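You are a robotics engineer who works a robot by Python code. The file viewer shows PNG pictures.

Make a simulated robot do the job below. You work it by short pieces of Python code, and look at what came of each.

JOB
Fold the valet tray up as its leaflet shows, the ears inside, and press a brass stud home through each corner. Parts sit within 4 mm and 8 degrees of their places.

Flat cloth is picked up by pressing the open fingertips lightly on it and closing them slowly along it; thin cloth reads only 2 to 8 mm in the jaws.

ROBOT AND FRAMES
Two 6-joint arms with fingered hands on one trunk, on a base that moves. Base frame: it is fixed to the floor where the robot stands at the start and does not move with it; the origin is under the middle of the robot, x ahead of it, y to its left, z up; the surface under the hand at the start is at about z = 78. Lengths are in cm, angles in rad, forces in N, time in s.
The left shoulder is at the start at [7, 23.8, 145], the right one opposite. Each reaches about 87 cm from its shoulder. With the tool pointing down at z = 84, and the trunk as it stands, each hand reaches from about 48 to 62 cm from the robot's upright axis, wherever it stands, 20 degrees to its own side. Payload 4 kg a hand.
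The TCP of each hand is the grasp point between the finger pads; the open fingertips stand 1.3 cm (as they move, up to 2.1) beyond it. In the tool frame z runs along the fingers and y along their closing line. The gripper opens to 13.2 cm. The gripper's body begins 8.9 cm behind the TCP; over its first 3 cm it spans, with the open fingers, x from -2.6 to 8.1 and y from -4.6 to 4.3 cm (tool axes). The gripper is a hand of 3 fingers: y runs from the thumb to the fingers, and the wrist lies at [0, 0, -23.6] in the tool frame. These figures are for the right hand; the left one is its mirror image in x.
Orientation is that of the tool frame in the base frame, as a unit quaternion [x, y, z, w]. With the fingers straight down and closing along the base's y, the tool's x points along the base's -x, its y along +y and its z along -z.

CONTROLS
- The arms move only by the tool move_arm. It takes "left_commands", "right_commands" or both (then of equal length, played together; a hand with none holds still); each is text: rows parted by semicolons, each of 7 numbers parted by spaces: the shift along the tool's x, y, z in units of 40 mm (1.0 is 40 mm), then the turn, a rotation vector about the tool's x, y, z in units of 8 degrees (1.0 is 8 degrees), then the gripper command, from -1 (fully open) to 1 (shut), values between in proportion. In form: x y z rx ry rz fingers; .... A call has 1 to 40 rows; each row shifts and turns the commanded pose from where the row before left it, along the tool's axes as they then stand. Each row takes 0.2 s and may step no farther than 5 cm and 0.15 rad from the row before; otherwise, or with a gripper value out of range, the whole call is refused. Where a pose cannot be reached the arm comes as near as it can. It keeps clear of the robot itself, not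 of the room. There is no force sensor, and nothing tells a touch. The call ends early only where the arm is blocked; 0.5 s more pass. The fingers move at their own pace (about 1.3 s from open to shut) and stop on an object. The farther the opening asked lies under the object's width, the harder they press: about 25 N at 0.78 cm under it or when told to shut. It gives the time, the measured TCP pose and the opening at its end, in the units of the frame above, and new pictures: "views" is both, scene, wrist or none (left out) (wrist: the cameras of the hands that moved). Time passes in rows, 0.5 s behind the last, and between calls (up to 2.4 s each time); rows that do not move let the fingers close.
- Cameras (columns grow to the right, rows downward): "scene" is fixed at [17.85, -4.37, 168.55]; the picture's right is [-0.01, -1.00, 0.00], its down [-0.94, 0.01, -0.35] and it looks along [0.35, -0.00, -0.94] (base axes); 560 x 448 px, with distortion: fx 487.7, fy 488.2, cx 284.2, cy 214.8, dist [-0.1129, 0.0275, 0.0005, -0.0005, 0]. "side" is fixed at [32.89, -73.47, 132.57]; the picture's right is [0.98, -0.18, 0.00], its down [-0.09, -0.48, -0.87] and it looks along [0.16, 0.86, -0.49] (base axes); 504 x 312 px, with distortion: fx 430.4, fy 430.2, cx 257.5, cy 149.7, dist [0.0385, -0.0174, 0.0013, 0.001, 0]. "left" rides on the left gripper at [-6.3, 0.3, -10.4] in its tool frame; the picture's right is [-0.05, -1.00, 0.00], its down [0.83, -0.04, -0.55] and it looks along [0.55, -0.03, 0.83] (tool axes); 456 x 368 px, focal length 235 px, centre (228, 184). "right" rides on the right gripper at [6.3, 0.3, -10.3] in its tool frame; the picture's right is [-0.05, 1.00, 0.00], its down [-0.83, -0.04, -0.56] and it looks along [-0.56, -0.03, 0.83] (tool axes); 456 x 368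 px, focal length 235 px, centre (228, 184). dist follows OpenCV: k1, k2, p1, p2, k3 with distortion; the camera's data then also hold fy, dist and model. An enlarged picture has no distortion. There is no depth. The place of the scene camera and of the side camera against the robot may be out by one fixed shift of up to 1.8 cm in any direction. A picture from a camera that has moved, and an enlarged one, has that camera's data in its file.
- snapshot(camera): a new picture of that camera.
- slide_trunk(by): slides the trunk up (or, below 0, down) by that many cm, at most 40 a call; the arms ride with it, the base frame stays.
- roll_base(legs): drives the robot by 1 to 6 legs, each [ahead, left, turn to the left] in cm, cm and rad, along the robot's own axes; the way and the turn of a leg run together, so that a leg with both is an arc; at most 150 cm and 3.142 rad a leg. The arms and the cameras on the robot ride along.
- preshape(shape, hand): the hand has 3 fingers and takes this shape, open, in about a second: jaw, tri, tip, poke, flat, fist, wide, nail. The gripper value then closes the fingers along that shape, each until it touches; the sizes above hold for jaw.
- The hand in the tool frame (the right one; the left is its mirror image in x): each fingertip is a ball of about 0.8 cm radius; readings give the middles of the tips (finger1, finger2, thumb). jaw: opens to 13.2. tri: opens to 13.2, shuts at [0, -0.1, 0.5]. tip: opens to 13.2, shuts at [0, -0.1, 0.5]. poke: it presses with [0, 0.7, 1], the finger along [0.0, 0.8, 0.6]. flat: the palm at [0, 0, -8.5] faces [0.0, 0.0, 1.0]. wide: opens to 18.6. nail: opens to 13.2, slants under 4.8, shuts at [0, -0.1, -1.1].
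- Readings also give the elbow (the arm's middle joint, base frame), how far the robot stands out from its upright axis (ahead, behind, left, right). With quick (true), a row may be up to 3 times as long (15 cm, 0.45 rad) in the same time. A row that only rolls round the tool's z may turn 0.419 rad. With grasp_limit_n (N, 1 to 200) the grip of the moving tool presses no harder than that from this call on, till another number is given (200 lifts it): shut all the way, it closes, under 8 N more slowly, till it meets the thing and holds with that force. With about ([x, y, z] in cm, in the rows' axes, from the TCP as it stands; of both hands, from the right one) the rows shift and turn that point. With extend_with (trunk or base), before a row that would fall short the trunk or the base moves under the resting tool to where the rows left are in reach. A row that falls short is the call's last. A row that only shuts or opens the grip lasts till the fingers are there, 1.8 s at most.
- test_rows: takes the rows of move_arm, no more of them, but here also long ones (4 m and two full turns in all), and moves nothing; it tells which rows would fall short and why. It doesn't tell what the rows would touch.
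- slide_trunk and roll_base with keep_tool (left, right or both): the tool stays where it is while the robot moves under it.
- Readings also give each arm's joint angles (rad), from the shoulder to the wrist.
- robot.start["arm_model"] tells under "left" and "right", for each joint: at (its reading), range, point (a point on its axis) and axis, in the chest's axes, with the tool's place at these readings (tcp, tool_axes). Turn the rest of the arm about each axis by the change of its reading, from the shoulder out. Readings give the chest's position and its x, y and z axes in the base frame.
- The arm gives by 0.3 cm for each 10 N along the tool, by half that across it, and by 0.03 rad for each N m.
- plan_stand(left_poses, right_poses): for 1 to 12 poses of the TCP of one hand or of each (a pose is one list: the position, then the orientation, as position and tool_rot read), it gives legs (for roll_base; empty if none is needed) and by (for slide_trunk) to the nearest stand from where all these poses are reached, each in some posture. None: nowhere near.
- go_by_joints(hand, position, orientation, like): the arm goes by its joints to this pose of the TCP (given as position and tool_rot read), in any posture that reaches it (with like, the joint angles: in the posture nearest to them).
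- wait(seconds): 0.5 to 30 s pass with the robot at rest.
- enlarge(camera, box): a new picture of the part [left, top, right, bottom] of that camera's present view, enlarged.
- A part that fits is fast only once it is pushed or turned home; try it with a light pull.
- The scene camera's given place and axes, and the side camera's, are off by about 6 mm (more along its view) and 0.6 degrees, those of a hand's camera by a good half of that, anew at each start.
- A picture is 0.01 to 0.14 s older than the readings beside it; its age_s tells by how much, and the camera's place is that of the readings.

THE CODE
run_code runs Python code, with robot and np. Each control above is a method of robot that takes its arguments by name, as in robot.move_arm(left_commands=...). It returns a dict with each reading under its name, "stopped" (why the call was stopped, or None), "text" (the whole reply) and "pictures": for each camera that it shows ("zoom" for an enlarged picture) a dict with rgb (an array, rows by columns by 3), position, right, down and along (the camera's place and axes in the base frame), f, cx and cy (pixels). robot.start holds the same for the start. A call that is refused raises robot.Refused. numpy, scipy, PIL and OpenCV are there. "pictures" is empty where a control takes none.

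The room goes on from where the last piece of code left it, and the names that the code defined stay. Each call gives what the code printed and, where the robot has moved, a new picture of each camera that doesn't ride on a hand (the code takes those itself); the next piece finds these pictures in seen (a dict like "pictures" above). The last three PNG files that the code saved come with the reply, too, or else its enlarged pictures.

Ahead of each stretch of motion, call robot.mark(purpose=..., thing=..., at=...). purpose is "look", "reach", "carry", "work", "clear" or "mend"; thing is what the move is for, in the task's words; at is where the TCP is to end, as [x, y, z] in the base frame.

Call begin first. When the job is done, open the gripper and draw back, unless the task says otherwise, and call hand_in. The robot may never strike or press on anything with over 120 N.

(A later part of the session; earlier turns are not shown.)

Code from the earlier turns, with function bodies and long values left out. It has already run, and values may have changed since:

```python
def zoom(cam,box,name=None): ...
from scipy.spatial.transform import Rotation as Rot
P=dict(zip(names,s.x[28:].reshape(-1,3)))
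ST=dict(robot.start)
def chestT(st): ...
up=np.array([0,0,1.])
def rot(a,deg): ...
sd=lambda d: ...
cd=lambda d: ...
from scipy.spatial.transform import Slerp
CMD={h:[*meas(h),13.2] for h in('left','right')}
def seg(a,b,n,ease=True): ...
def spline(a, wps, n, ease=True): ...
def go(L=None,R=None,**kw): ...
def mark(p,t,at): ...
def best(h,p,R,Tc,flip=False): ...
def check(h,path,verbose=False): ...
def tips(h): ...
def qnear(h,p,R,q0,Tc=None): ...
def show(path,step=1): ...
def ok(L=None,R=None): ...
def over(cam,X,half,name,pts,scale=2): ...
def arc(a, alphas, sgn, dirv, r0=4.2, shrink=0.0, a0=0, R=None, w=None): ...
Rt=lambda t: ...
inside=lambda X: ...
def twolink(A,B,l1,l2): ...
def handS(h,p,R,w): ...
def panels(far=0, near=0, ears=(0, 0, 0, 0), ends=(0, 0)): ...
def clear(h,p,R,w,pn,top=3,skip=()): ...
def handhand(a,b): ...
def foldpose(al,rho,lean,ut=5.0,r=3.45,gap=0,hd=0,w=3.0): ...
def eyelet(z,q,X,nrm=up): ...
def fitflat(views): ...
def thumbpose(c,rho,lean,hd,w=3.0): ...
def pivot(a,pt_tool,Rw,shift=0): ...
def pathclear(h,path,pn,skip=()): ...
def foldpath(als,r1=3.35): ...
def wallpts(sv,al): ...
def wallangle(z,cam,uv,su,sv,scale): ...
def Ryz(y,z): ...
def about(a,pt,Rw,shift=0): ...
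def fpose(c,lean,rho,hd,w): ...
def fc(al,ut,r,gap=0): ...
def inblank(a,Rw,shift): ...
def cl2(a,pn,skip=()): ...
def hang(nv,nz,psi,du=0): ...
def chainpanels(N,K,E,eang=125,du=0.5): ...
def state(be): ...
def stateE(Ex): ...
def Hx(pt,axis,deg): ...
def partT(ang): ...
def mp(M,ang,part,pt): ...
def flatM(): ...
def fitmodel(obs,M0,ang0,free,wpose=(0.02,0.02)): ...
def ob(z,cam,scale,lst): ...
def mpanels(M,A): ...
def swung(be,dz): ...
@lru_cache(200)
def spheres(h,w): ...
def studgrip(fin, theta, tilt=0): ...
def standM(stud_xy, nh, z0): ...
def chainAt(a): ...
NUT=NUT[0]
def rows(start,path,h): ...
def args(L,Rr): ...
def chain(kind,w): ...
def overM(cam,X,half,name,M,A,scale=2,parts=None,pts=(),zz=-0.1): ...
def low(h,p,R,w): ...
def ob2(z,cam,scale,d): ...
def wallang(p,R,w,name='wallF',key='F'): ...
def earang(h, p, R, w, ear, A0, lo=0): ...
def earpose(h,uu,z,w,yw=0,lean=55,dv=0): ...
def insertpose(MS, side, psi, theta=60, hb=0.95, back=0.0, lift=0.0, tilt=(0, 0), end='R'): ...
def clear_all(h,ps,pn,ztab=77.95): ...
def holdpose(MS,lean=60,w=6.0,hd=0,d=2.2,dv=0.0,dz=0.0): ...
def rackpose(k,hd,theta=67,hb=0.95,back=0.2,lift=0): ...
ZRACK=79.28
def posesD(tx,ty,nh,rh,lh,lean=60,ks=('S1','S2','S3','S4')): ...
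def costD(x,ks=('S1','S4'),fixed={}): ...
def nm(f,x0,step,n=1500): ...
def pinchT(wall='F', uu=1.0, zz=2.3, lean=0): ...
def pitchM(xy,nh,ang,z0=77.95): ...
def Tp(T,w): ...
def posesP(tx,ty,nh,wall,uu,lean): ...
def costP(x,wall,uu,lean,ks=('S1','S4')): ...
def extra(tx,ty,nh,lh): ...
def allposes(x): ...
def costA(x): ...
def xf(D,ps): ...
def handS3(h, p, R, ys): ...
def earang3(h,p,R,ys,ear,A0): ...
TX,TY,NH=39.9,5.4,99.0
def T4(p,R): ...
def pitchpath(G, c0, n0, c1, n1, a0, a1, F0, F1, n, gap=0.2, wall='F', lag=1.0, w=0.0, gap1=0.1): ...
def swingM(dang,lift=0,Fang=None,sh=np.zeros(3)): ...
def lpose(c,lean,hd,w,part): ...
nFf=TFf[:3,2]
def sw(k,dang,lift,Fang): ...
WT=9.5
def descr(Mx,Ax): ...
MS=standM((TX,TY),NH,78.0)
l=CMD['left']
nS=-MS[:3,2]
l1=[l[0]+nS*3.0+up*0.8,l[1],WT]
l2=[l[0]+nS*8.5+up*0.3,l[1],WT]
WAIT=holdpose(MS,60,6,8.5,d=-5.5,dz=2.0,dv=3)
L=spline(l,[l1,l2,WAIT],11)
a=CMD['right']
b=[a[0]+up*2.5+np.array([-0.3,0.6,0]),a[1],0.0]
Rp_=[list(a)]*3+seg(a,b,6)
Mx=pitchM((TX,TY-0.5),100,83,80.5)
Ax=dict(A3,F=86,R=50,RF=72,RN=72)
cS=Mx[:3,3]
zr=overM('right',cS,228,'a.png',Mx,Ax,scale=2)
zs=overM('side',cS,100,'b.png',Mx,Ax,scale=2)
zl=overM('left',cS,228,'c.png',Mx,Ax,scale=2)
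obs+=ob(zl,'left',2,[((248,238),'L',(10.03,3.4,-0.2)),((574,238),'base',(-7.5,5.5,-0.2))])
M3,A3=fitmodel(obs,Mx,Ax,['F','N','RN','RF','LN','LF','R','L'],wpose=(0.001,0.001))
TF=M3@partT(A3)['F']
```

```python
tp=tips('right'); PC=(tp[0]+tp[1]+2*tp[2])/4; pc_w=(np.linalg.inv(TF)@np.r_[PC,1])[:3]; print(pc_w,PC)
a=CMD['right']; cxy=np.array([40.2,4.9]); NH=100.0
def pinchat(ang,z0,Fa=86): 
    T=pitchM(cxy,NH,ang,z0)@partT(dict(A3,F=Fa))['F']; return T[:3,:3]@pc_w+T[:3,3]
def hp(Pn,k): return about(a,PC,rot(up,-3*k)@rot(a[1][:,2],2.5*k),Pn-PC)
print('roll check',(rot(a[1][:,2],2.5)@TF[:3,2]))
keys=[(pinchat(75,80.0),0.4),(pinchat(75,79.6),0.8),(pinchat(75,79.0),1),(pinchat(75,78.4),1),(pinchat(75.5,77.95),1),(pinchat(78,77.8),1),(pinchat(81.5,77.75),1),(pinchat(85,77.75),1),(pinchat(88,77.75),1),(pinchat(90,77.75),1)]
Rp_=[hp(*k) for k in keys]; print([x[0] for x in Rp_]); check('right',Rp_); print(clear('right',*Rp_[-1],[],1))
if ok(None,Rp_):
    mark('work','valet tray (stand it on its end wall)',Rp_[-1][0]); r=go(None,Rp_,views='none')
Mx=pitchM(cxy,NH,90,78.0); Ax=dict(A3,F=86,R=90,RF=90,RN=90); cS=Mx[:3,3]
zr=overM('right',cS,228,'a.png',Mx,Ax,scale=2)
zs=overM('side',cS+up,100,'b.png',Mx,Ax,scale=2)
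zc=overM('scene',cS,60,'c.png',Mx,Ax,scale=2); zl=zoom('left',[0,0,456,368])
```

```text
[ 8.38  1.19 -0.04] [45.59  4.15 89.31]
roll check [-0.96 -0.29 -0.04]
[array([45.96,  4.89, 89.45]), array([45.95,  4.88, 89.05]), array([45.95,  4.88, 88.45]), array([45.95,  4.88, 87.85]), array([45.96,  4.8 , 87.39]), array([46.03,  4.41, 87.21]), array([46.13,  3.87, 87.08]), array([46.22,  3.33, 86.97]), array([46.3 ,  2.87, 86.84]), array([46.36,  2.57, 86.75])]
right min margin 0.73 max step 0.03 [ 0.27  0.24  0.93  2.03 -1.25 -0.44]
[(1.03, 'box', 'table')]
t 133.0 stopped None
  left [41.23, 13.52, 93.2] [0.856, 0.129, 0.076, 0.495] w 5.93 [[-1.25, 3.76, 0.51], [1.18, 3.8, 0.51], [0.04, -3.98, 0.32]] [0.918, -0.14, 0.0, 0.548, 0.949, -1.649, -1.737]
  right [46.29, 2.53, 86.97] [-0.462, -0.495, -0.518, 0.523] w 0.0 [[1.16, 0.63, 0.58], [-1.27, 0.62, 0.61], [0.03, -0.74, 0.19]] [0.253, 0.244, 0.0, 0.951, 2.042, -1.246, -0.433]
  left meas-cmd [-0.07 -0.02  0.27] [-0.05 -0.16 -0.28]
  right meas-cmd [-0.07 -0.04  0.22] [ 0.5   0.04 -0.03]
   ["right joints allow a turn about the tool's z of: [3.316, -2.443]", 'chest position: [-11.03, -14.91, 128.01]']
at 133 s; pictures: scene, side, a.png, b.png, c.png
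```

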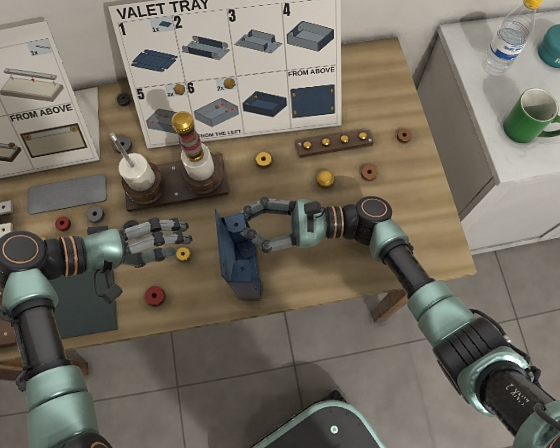

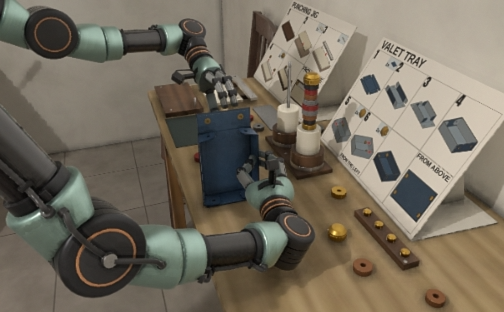

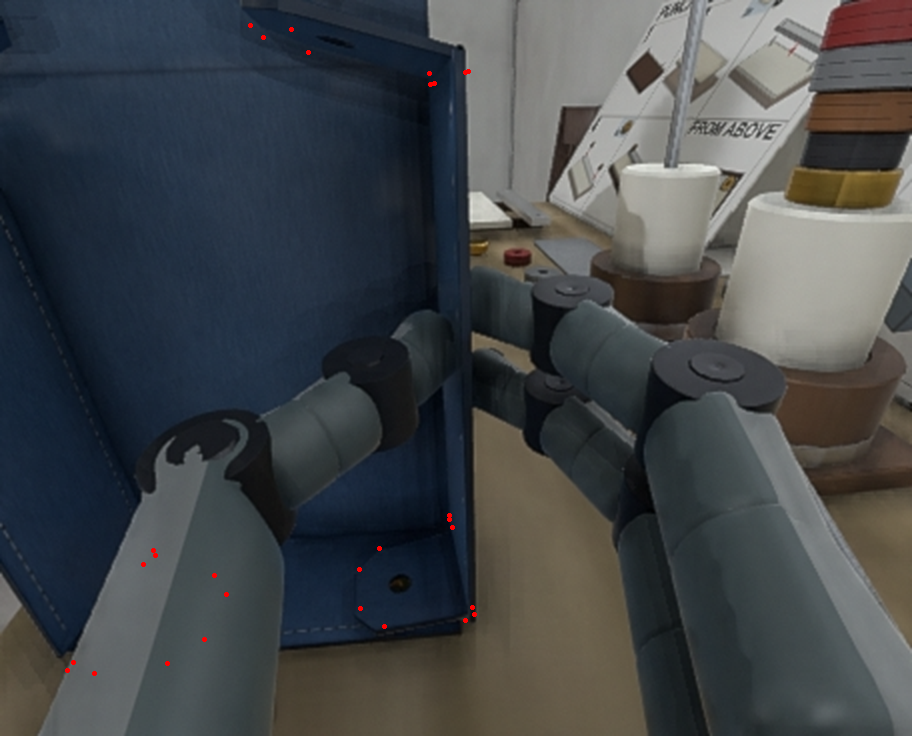

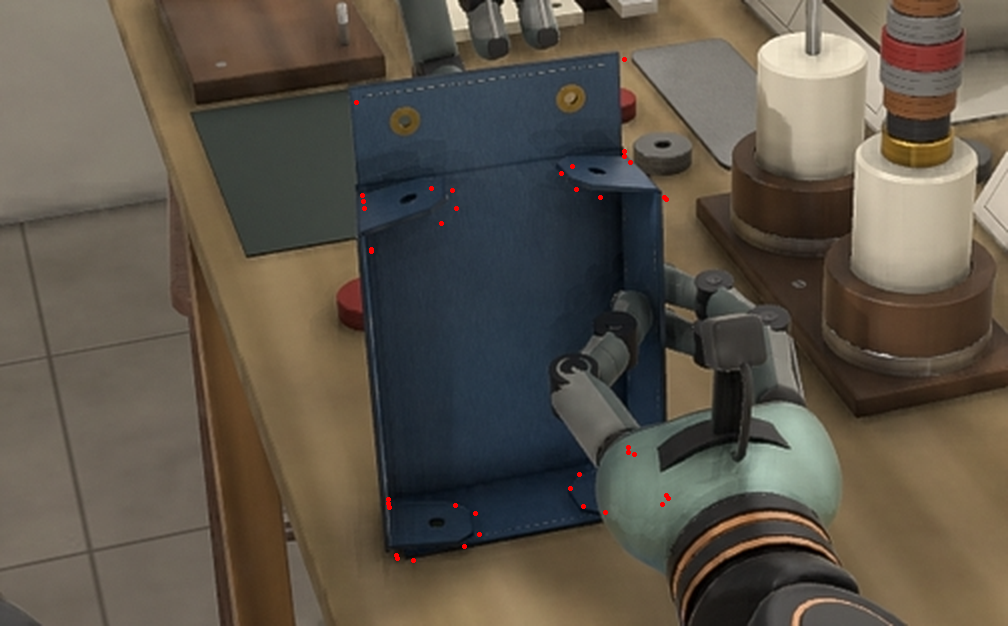

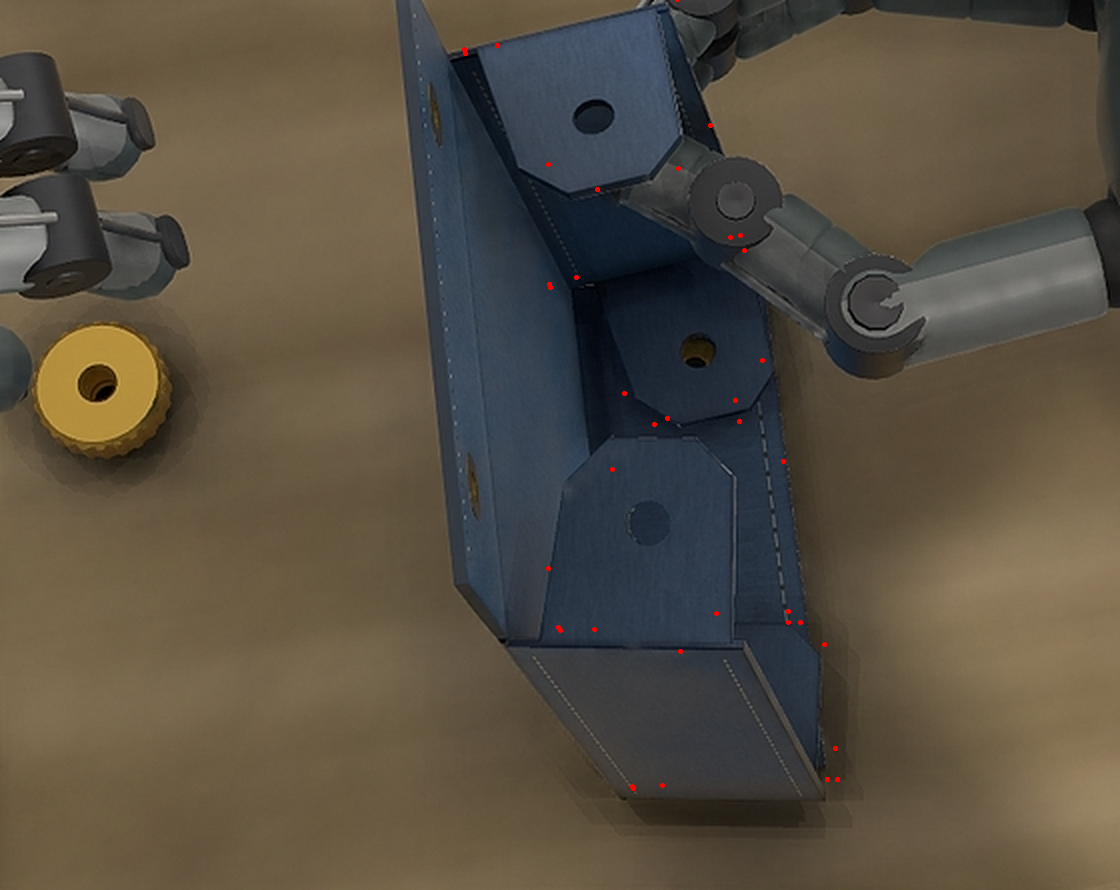

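```python
obs=ob2(zr,'right',2,dict(hRF=(400,583),hLF=(335,41),cLF=(460,46),cRF=(473,621),cRN=(60,654)))
obs+=ob(zr,'right',2,[((460,633),'R',(-11.73,5.5,-0.1))])
obs+=ob2(zs,'side',2,dict(LN=(404,121),LF=(570,98),hLN=(408,198),hLF=(597,171),hRN=(437,522),cLF=(659,190),cLN=(362,236),cRN=(390,550)))
obs+=ob(zs,'side',2,[((351,88),'L',(11.73,-5.5,0)),((618,53),'L',(11.73,5.5,0))])
obs+=ob2(zc,'scene',2,dict(hLF=(594,116),hLN=(648,522),hRF=(698,351),cLN=(745,646),cRN=(825,798)))
obs+=ob(zc,'scene',2,[((461,584),'L',(11.73,-5.5,-0.1)),((622,797),'base',(-7.5,-5.5,-0.1))])
M3,A3=fitmodel(obs,Mx,Ax,['F','N','RN','RF','LN','LF','R','L'],wpose=(0.001,0.001)); descr(M3,A3)
TF=M3@partT(A3)['F']; print('tips in wall F (v,u,z):',(np.linalg.inv(TF)@np.c_[tips('right'),np.ones(3)].T).T[:,:3],'nF',TF[:3,2])
print('left tips in tray',(np.linalg.inv(M3)@np.c_[tips('left'),np.ones(3)].T).T[:,:3])
```

```text
res [0.04 0.06 0.17 0.08 0.04 0.06 0.04 0.03 0.01 0.02 0.01 0.04 0.11 0.06 0.09 0.05 0.03 0.02 0.1  0.05 0.12 0.05 0.1 ] {'F': 84.7, 'N': 80.7, 'RN': 90.9, 'RF': 89.7, 'LN': 72.9, 'LF': 75.9, 'R': 85.4, 'L': 0.7}
pitch 87.2 roll -0.0 head 96.9 centre [40.13  5.12 85.66]
   creaseN [34.7   4.19 78.16]   creaseF [45.62  5.52 78.16]   tipN [35.21 -0.01 77.93]   tipF [46.13  1.32 77.93]
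tips in wall F (v,u,z): [[ 8.68  2.39 -0.74]
 [ 8.34 -0.01 -0.86]
 [ 8.68  1.18  0.62]] nF [-0.98 -0.21  0.  ]
left tips in tray [[ 1.28 10.81 -5.18]
 [ 3.68 10.87 -5.59]
 [ 1.85  4.41 -9.69]]
at 133 s; pictures: none, as the robot has not moved
```

```python
cxy=np.array([40.16,4.85]); NH=97.0
def flappose(Mx,th,s,off,vv=3.2,hd=107.5,lean=60,w=6.0):
    c=Mx[:3,:3]@np.array([vv,7.5+s*cd(th)+off*sd(th),-0.1+s*sd(th)-off*cd(th)])+Mx[:3,3]
    return lpose(c,lean,hd,w,'f')
L=[]
ths=[0,10,22,35,48,60,72,82,89,90]
for i,th in enumerate(ths):
    Mx=pitchM(cxy,NH,87.2+2.5*min(1,th/80),78.03)
    L.append(flappose(Mx,th,3.4-1.2*th/90,1.1-0.25*min(1,th/45)-(0.35 if i==len(ths)-1 else 0),hd=107.5-2*th/90))
L=seg(CMD['left'],L[0],4,False)+L[1:]
check('left',L); print(clear('left',*L[-1],mpanels(Mx,dict(A3,L=90,LF=90,LN=90)),4),handhand(L[-1],CMD['right']))
if ok(L):
    mark('work','valet tray (top end wall)',L[-1][0]); r=go(L,None,views='none')
Ax=dict(A3,L=90,LF=90,LN=90,R=90); cS=Mx[:3,3]
zr=overM('right',cS,228,'a.png',Mx,Ax,scale=2)
zs=overM('side',cS,90,'b.png',Mx,Ax,scale=2)
zc=overM('scene',cS,60,'c.png',Mx,Ax,scale=2)
```

```text
left min margin 0.16 max step 0.05 [ 0.95 -0.27  0.38  0.89 -1.5  -1.79]
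[(-0.4, 'f10tip', 'endL'), (-0.17, 'f20tip', 'earLF'), (0.6, 'f20tip', 'wallF'), (0.76, 't0tip', 'base')] (2.96, 't0tip', 'tnail')
t 136.0 stopped None
  left [42.98, 5.18, 90.66] [0.858, 0.118, 0.069, 0.495] w 6.07 [[-1.18, 3.87, 0.55], [1.22, 3.96, 0.52], [0.04, -3.98, 0.32]] [0.881, -0.272, 0.0, 0.506, 0.873, -1.536, -1.742]
  right [46.41, 2.54, 86.87] [-0.463, -0.495, -0.517, 0.522] w 0.0 [[1.16, 0.63, 0.58], [-1.27, 0.62, 0.61], [0.03, -0.74, 0.19]] [0.251, 0.246, 0.0, 0.949, 2.042, -1.246, -0.433]
  left meas-cmd [ 0.01 -0.22  0.09] [ 0.05 -0.08  0.21]
  right meas-cmd [ 0.05 -0.03  0.12] [ 0.33  0.09 -0.08]
   ["left joints allow a turn about the tool's z of: [1.222, -4.712]", 'chest position: [-11.03, -14.92, 128.01]']
at 136 s; pictures: scene, side, a.png, b.png, c.png
```

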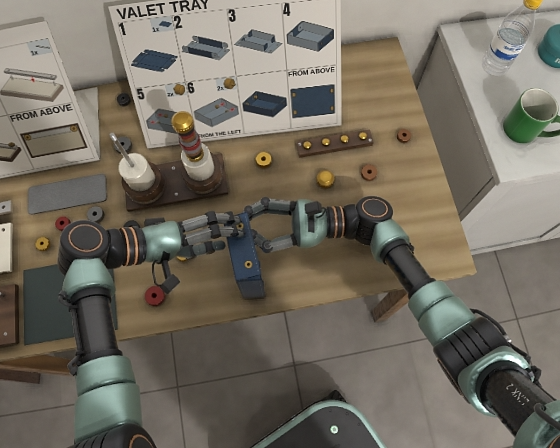

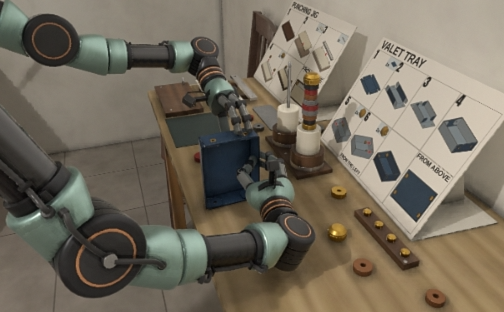

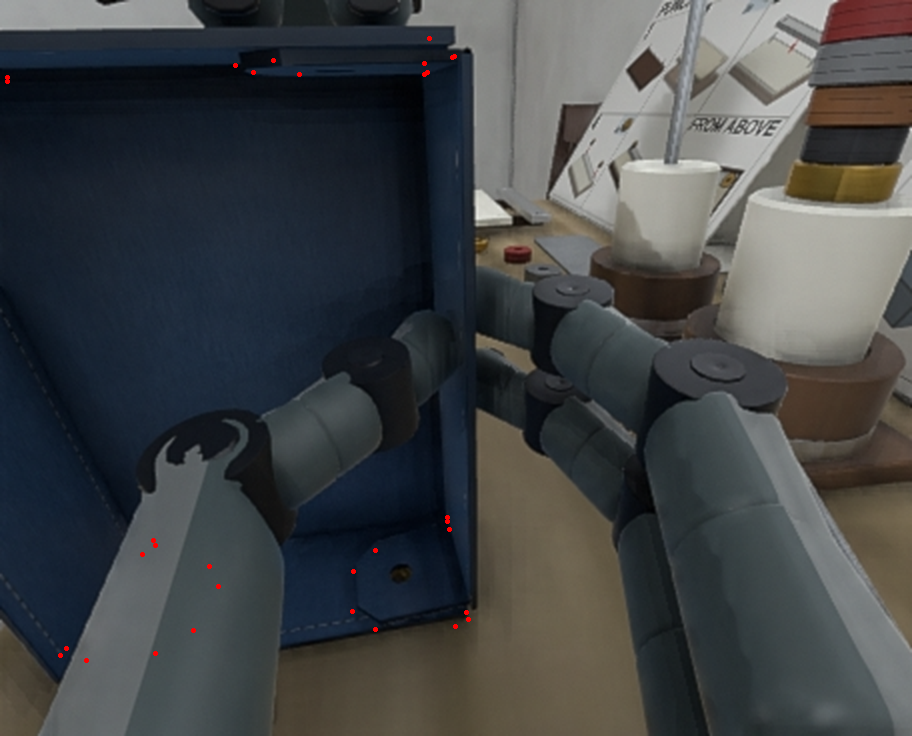

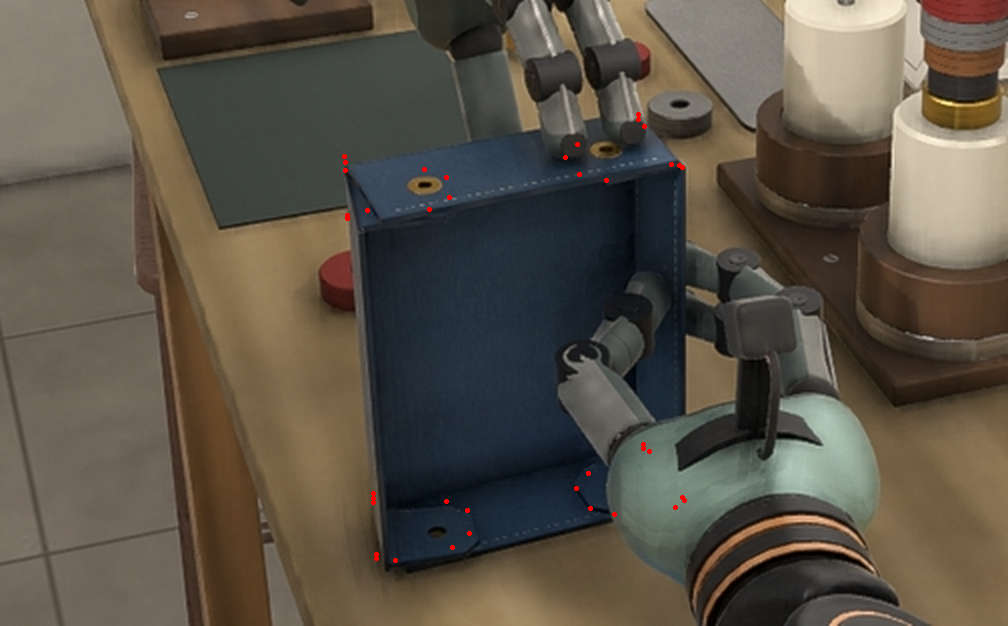

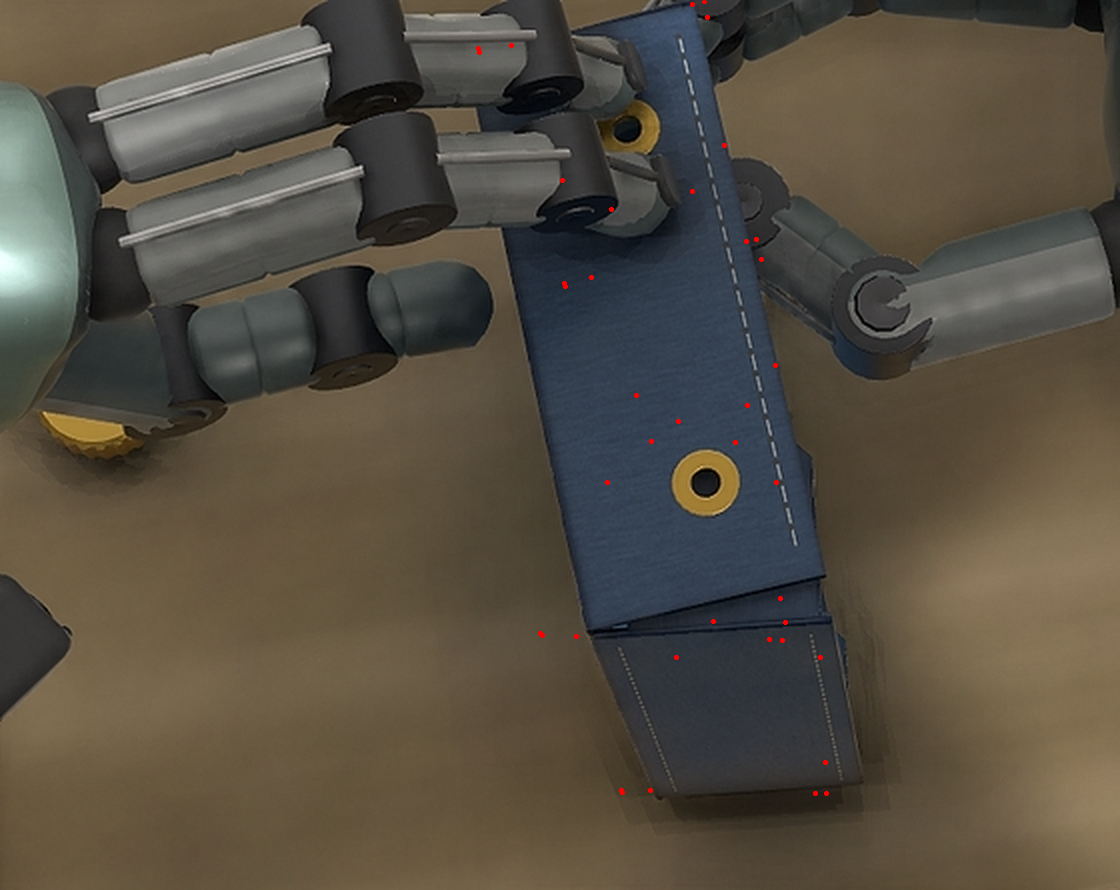

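```python
obs=ob2(zr,'right',2,dict(hRF=(401,573),cLF=(466,50),cRF=(472,606)))
obs+=ob(zr,'right',2,[((454,36),'L',(11.73,5.5,-0.1))])
obs+=ob(zs,'side',2,[((424,184),'L',(10.03,-3.4,-0.2)),((605,149),'L',(10.03,3.4,-0.2)),((381,218),'L',(11.73,-5.5,-0.1))])
obs+=ob2(zs,'side',2,dict(hRN=(437,532),cLF=(681,167),cLN=(361,229),cRN=(388,568)))
obs+=ob(zc,'scene',2,[((705,482),'L',(10.03,-3.4,-0.2)),((627,128),'L',(10.03,3.4,-0.2)),((823,576),'L',(11.73,-5.5,-0.2)),((590,633),'base',(7.5,-5.5,-0.1)),((659,797),'base',(-7.5,-5.5,-0.1))])
obs+=ob2(zc,'scene',2,dict(cLN=(832,621),cRN=(861,782)))
M3,A3=fitmodel(obs,Mx,Ax,['F','N','L'],wpose=(0.001,0.001)); descr(M3,A3)
print('left tips in tray',(np.linalg.inv(M3)@np.c_[tips('left'),np.ones(3)].T).T[:,:3])
zh=overM('right',mp(M3,A3,'R',(-10.03,3.4,0)),45,'a.png',M3,A3,scale=2)
zt=overM('right',mp(M3,A3,'L',(10.03,3.4,0)),70,'b.png',M3,A3,scale=2)
zn=overM('side',mp(M3,A3,'R',(-10.03,-1.4,0)),42,'c.png',M3,A3,scale=2)
```

```text
res [0.08 0.09 0.02 0.14 0.02 0.06 0.04 0.03 0.12 0.05 0.04 0.01 0.02 0.06 0.04 0.11 0.03 0.09] {'F': 86.3, 'N': 79.6, 'L': 89.6}
pitch 90.4 roll 0.0 head 102.6 centre [40.08  4.54 85.7 ]
   creaseN [34.68  3.49 78.2 ]   creaseF [45.42  5.89 78.2 ]   tipN [35.6  -0.64 78.07]   tipF [46.34  1.76 78.07]
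left tips in tray [[ 1.92  8.05  2.42]
 [ 4.32  8.15  2.31]
 [ 2.92  1.34 -1.72]]
at 136 s; pictures: a.png, b.png, c.png
```

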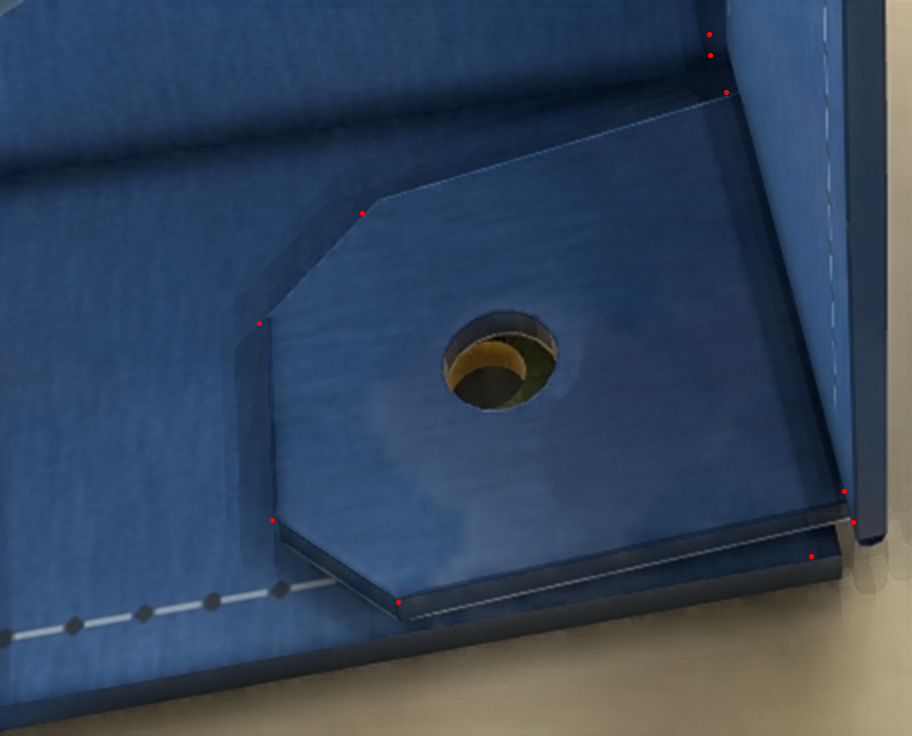

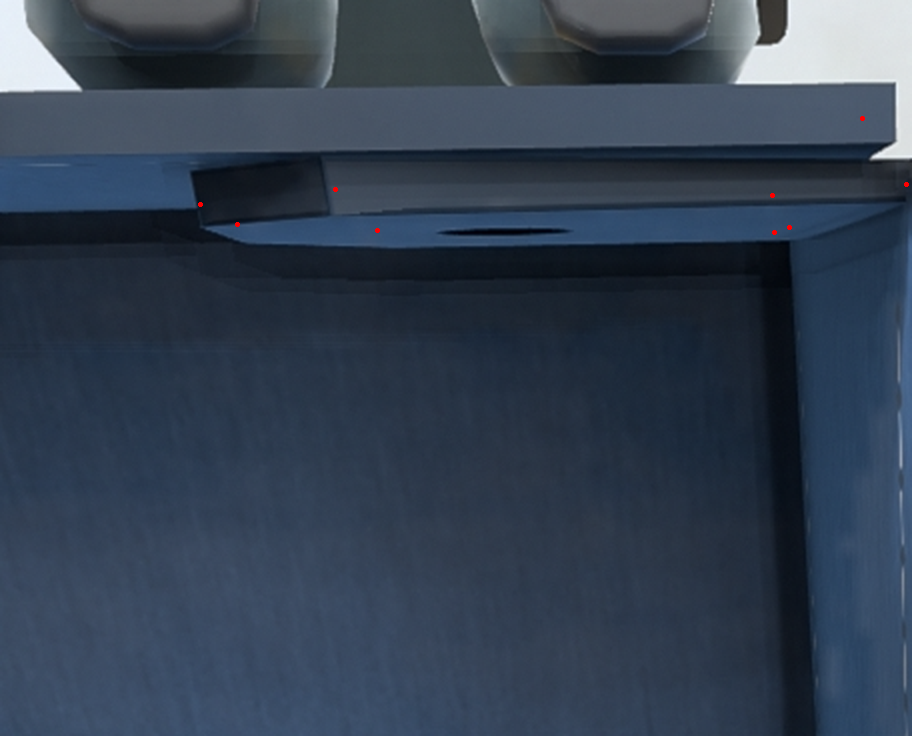

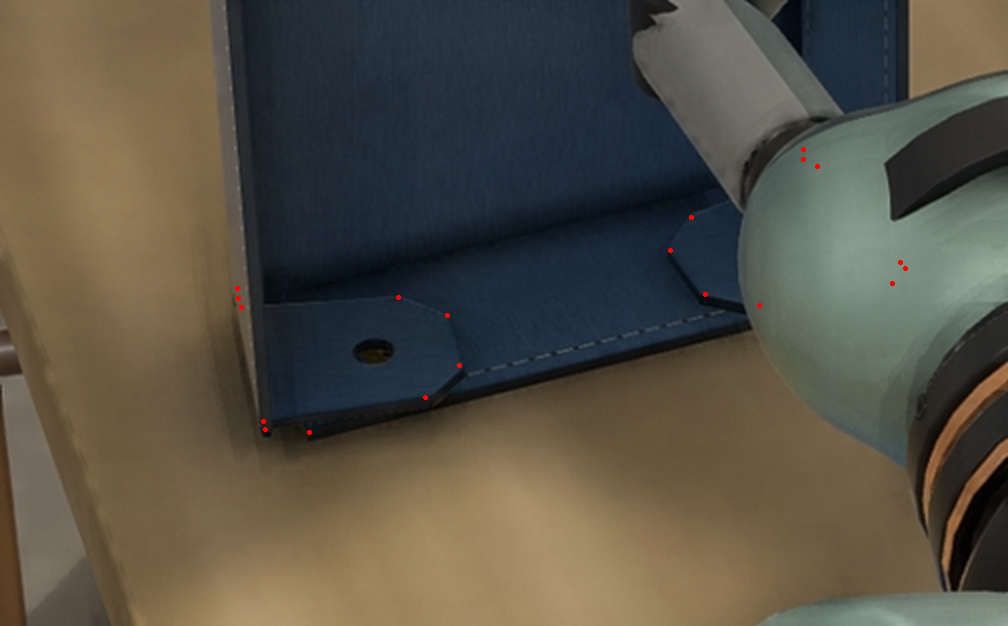

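```python
a=CMD['right']; hF=mp(M3,A3,'base',(0,5.5,-0.1)); b=about(a,hF,rot(up,-4.5),up*0.08)
l=CMD['left']; l2=[l[0]-up*0.15,l[1],l[2]]
Rp_=seg(a,b,3); L=[list(l),list(l)]+seg(l,l2,2,False)
if ok(L,Rp_):
    mark('work','valet tray (far wall, line up its hole)',b[0]); r=go(L,Rp_,views='none')
zh=overM('right',mp(M3,A3,'R',(-10.03,3.4,0)),45,'a.png',M3,A3,scale=2)
zt=overM('right',mp(M3,A3,'L',(10.03,3.4,0)),70,'b.png',M3,A3,scale=2)
zc=overM('scene',cS,60,'c.png',M3,A3,scale=2)
```

```text
t 137.3 stopped None
  left [43.12, 5.16, 90.72] [0.857, 0.116, 0.07, 0.497] w 6.09 [[-1.18, 3.87, 0.55], [1.22, 3.96, 0.52], [0.04, -3.98, 0.32]] [0.902, -0.272, 0.0, 0.461, 0.883, -1.52, -1.765]
  right [46.17, 2.51, 86.84] [0.48, 0.478, 0.536, -0.503] w 0.0 [[1.18, 0.66, 0.5], [-1.27, 0.62, 0.61], [0.03, -0.74, 0.19]] [0.182, 0.237, 0.0, 1.047, 2.068, -1.148, -0.431]
  left meas-cmd [ 0.15 -0.24  0.3 ] [-0.18 -0.33  0.07]
  right meas-cmd [0.07 0.   0.01] [0.4  0.   0.28]
   ["left joints allow a turn about the tool's z of: [1.222, -4.887]", "right joints allow a turn about the tool's z of: [3.316, -2.443]", 'chest position: [-11.07, -14.94, 128.01]']
at 137 s; pictures: scene, side, a.png, b.png, c.png
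```

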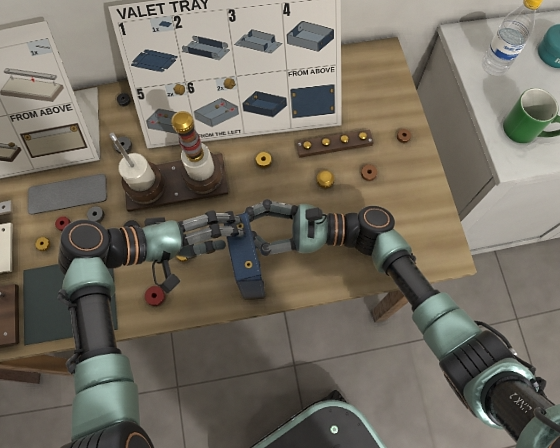

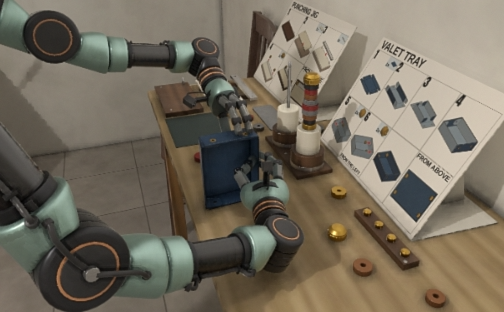

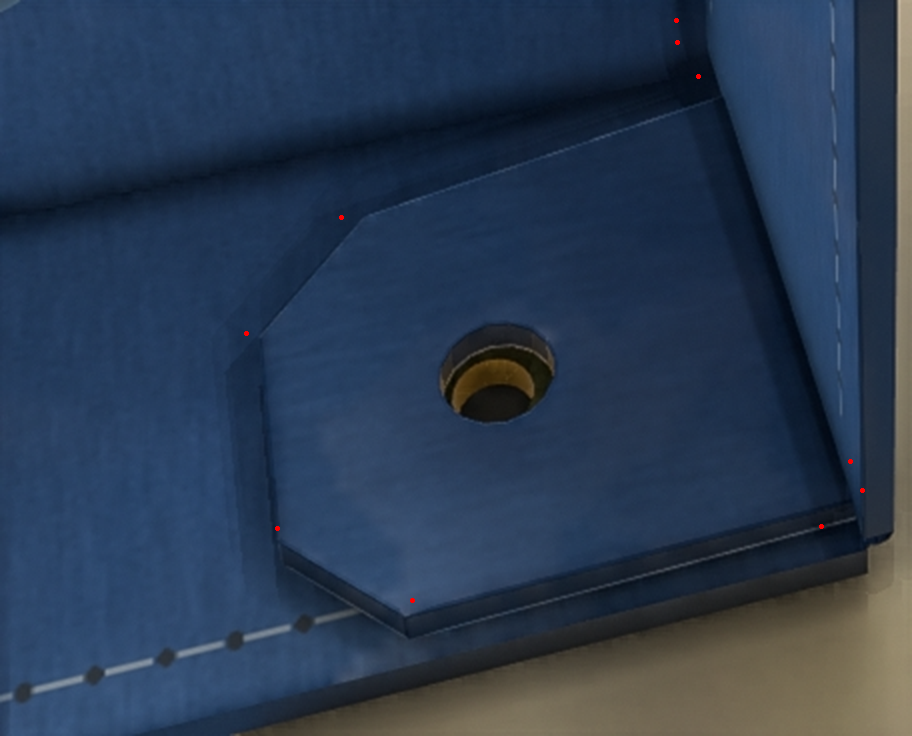

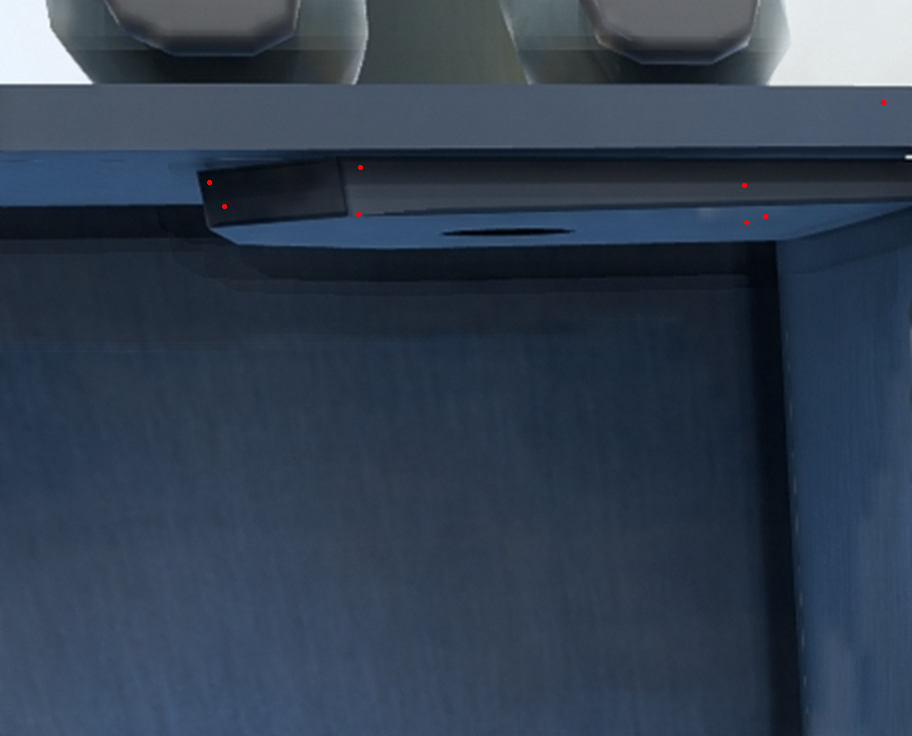

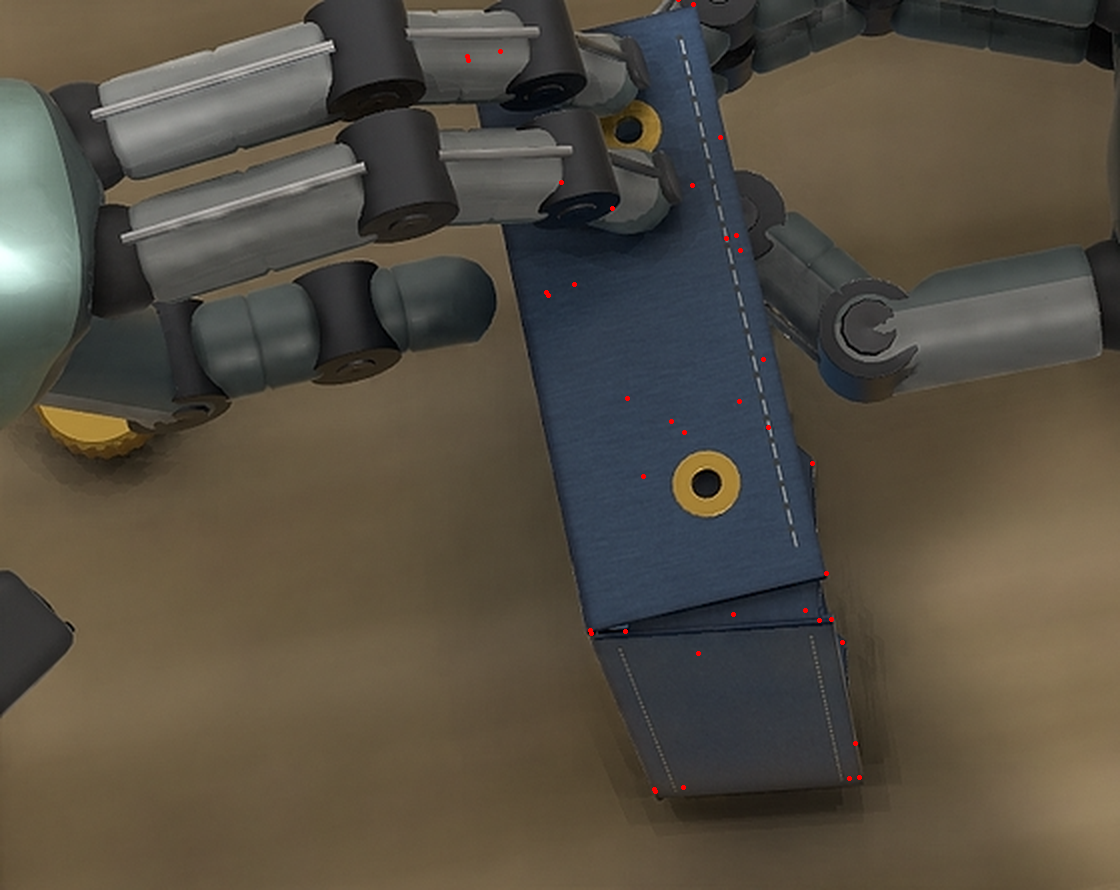

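```python
A3=dict(A3,F=90); Tc=chestT(ST)
OBST=[('cap',(59.3,-13.3),1.8,80.55),('brownw',(60.1,-22.5),1.4,78.9),('brassw',(64.3,-0.5),1.5,78.9),('brown2',(69.5,-31),1.3,78.9),('nut',NUT[:2],1.15,79.05),('spindle',(59.9,11.7),4.0,101.5)]
STUDS=['S1','S2','S3','S4']
def obst(h,ps,skip=()):
    X,r_,N_=handS(h,*ps); out=[]
    for nm_,c,rad,zt_ in OBST+[(k,P[k][:2],0.8,80.3) for k in STUDS]:
        if nm_ in skip: continue
        d=np.hypot(np.maximum(np.linalg.norm(X[:,:2]-np.array(c),axis=1)-rad,0),np.maximum(X[:,2]-zt_,0))-r_; k=d.argmin(); out.append((round(float(d[k]),2),N_[k],nm_))
    ra=(P['S1']-P['S4'])[:2]; ra=ra/np.linalg.norm(ra); rc=(P['S1']+P['S4'])[:2]/2; D=X[:,:2]-rc
    d=np.linalg.norm(np.c_[np.maximum(np.abs(D@ra)-8.5,0),np.maximum(np.abs(D@np.array([ra[1],-ra[0]]))-1.6,0),np.maximum(X[:,2]-ZRACK,0)],axis=1)-r_; k=d.argmin(); out.append((round(float(d[k]),2),N_[k],'rack'))
    d=np.hypot(np.maximum(-inside(X),0),np.maximum(X[:,2]-78.03,0))-r_; k=d.argmin(); out.append((round(float(d[k]),2),N_[k],'table'))
    return sorted(out)
for k in('S4','S3','S2','S1'):
  for hd in(45,50,55,60,65):
    ps=rackpose(k,hd,68,0.98,0.1); ps[2]=1.7; print(k,hd,'m %.2f'%best('right',ps[0],ps[1],Tc)[1],obst('right',ps,skip=STUDS[STUDS.index(k):])[:4])
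```

```text
S4 45 m 0.34 [(-0.07, 'tnail', 'rack'), (0.78, 'tnail', 'S3'), (0.94, 't2', 'brownw'), (1.16, 'tnail', 'table')]
S4 50 m 0.47 [(-0.07, 'tnail', 'rack'), (0.94, 't1', 'brownw'), (0.94, 'tnail', 'S3'), (1.16, 'tnail', 'table')]
S4 55 m 0.55 [(-0.07, 'tnail', 'rack'), (0.94, 't2', 'brownw'), (1.13, 'tnail', 'S3'), (1.16, 'tnail', 'table')]
S4 60 m 0.36 [(-0.07, 'tnail', 'rack'), (0.97, 't2', 'brownw'), (1.16, 'tnail', 'table'), (1.34, 'tnail', 'S3')]
S4 65 m -0.41 [(-0.07, 'tnail', 'rack'), (1.11, 't2', 'brownw'), (1.16, 'tnail', 'table'), (1.55, 'tnail', 'S3')]
S3 45 m 0.29 [(-0.07, 'tnail', 'rack'), (0.78, 'tnail', 'S2'), (1.16, 'tnail', 'table'), (1.81, 't2', 'cap')]
S3 50 m 0.41 [(-0.07, 'tnail', 'rack'), (0.95, 'tnail', 'S2'), (1.16, 'tnail', 'table'), (2.0, 't2', 'brownw')]
S3 55 m 0.54 [(-0.07, 'tnail', 'rack'), (1.13, 'tnail', 'S2'), (1.16, 'tnail', 'table'), (1.73, 't2', 'brownw')]
S3 60 m 0.50 [(-0.07, 'tnail', 'rack'), (1.16, 'tnail', 'table'), (1.34, 'tnail', 'S2'), (1.47, 't2', 'brownw')]
S3 65 m 0.28 [(-0.07, 'tnail', 'rack'), (1.16, 'tnail', 'table'), (1.25, 't2', 'brownw'), (1.55, 'tnail', 'S2')]
S2 45 m 0.25 [(-0.78, 't1', 'cap'), (-0.07, 'tnail', 'rack'), (0.78, 'tnail', 'S1'), (1.16, 'tnail', 'table')]
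S2 50 m 0.36 [(-0.75, 't1', 'cap'), (-0.07, 'tnail', 'rack'), (0.95, 'tnail', 'S1'), (1.16, 'tnail', 'table')]
S2 55 m 0.48 [(-0.7, 't2', 'cap'), (-0.07, 'tnail', 'rack'), (1.13, 'tnail', 'S1'), (1.16, 'tnail', 'table')]
S2 60 m 0.58 [(-0.32, 't2', 'cap'), (-0.07, 'tnail', 'rack'), (1.16, 'tnail', 'table'), (1.34, 'tnail', 'S1')]
S2 65 m 0.41 [(-0.07, 'tnail', 'rack'), (0.18, 't1', 'cap'), (1.16, 'tnail', 'table'), (1.55, 'tnail', 'S1')]
S1 45 m 0.23 [(-0.07, 'tnail', 'rack'), (0.07, 't2', 'cap'), (1.16, 'tnail', 'table'), (1.88, 'box', 'brownw')]
S1 50 m 0.33 [(-0.26, 't2', 'cap'), (-0.07, 'tnail', 'rack'), (1.16, 'tnail', 'table'), (1.28, 'box', 'brownw')]
S1 55 m 0.44 [(-0.52, 't2', 'cap'), (-0.07, 'tnail', 'rack'), (1.05, 'box', 'brownw'), (1.16, 'tnail', 'table')]
S1 60 m 0.56 [(-0.71, 't2', 'cap'), (-0.07, 'tnail', 'rack'), (1.05, 'box', 'brownw'), (1.16, 'tnail', 'table')]
S1 65 m 0.49 [(-0.75, 't1', 'cap'), (-0.07, 'tnail', 'rack'), (1.05, 'box', 'brownw'), (1.16, 'tnail', 'table')]
at 137 s; pictures: none, as the robot has not moved
```

```python
a=CMD['right']; nS=-M3[:3,2]; zt_=a[1][:,2]
o=[a[0],a[1],3.0]; r1=[a[0]-zt_*3.5+up*0.4,a[1],3.0]
PRE=rackpose('S4',54,68,0.98,1.2,lift=1.8); PRE[2]=3.0
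mid=[(r1[0]+PRE[0])/2+up*2.0,Slerp([0,1],Rot.from_matrix([r1[1],PRE[1]]))(0.55).as_matrix(),3.0]
PRE1=[PRE[0]+up*1.0-PRE[1][:,2]*2.0,PRE[1],3.0]
Rp_=[o,o]+spline(o,[r1,mid,PRE1,PRE],15)
for x in Rp_[-5:]: x[2]=1.75
check('right',Rp_); pathclear('right',Rp_[2:],mpanels(M3,A3)); print(min(obst('right',x)[0] for x in Rp_)); print(ok(None,Rp_))
```

```text
right min margin 0.52 max step 0.09 [ 0.2   0.65  0.92  2.02 -0.7  -0.42]
right least clearances [((1.08, 'f10tip', 'wallF'), 0), ((1.24, 'box', 'table'), 1), ((1.75, 'box', 'table'), 2), ((2.41, 'box', 'table'), 3)]
(1.11, 'box', 'table')
True
at 137 s; pictures: scene, side
```

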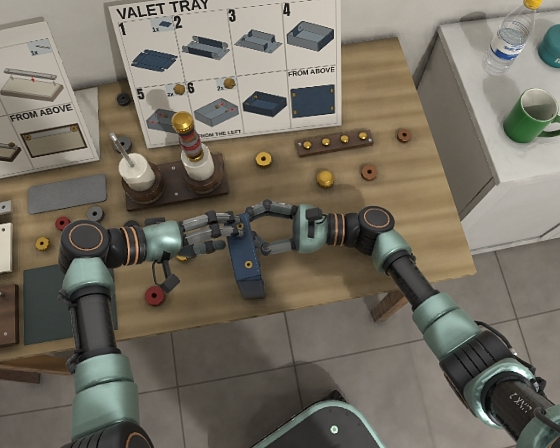

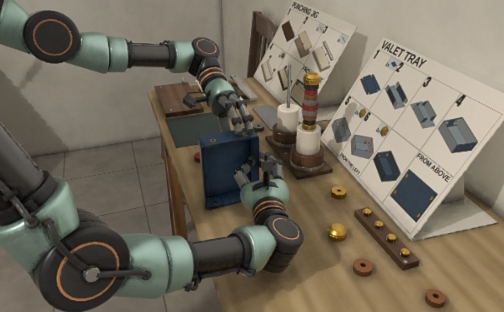

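```python
mark('clear','valet tray (far wall)',r1[0]); r=go(None,Rp_[:1],views='none')
zh=overM('right',mp(M3,A3,'R',(-10.03,3.4,0)),45,'a.png',M3,A3,scale=2)
zc=overM('scene',cS,60,'c.png',M3,A3,scale=2)
```

```text
t 139.3 stopped None
  left [43.18, 5.2, 90.65] [0.857, 0.116, 0.07, 0.498] w 5.95 [[-1.17, 3.82, 0.53], [1.23, 3.8, 0.53], [0.04, -3.98, 0.32]] [0.902, -0.272, 0.0, 0.464, 0.885, -1.522, -1.763]
  right [46.12, 2.45, 86.59] [0.483, 0.48, 0.534, -0.501] w 2.95 [[1.19, 2.35, 0.43], [-1.14, 2.27, 0.47], [-0.01, -2.47, 0.36]] [0.183, 0.239, 0.0, 1.045, 2.059, -1.145, -0.428]
  left meas-cmd [ 0.21 -0.2   0.23] [-0.28 -0.34  0.06]
  right meas-cmd [ 0.02 -0.06 -0.24] [-0.12  0.07  0.22]
   ["right joints allow a turn about the tool's z of: [3.316, -2.443]", 'chest position: [-11.21, -14.91, 128.0]']
at 139 s; pictures: scene, side, a.png, c.png
```

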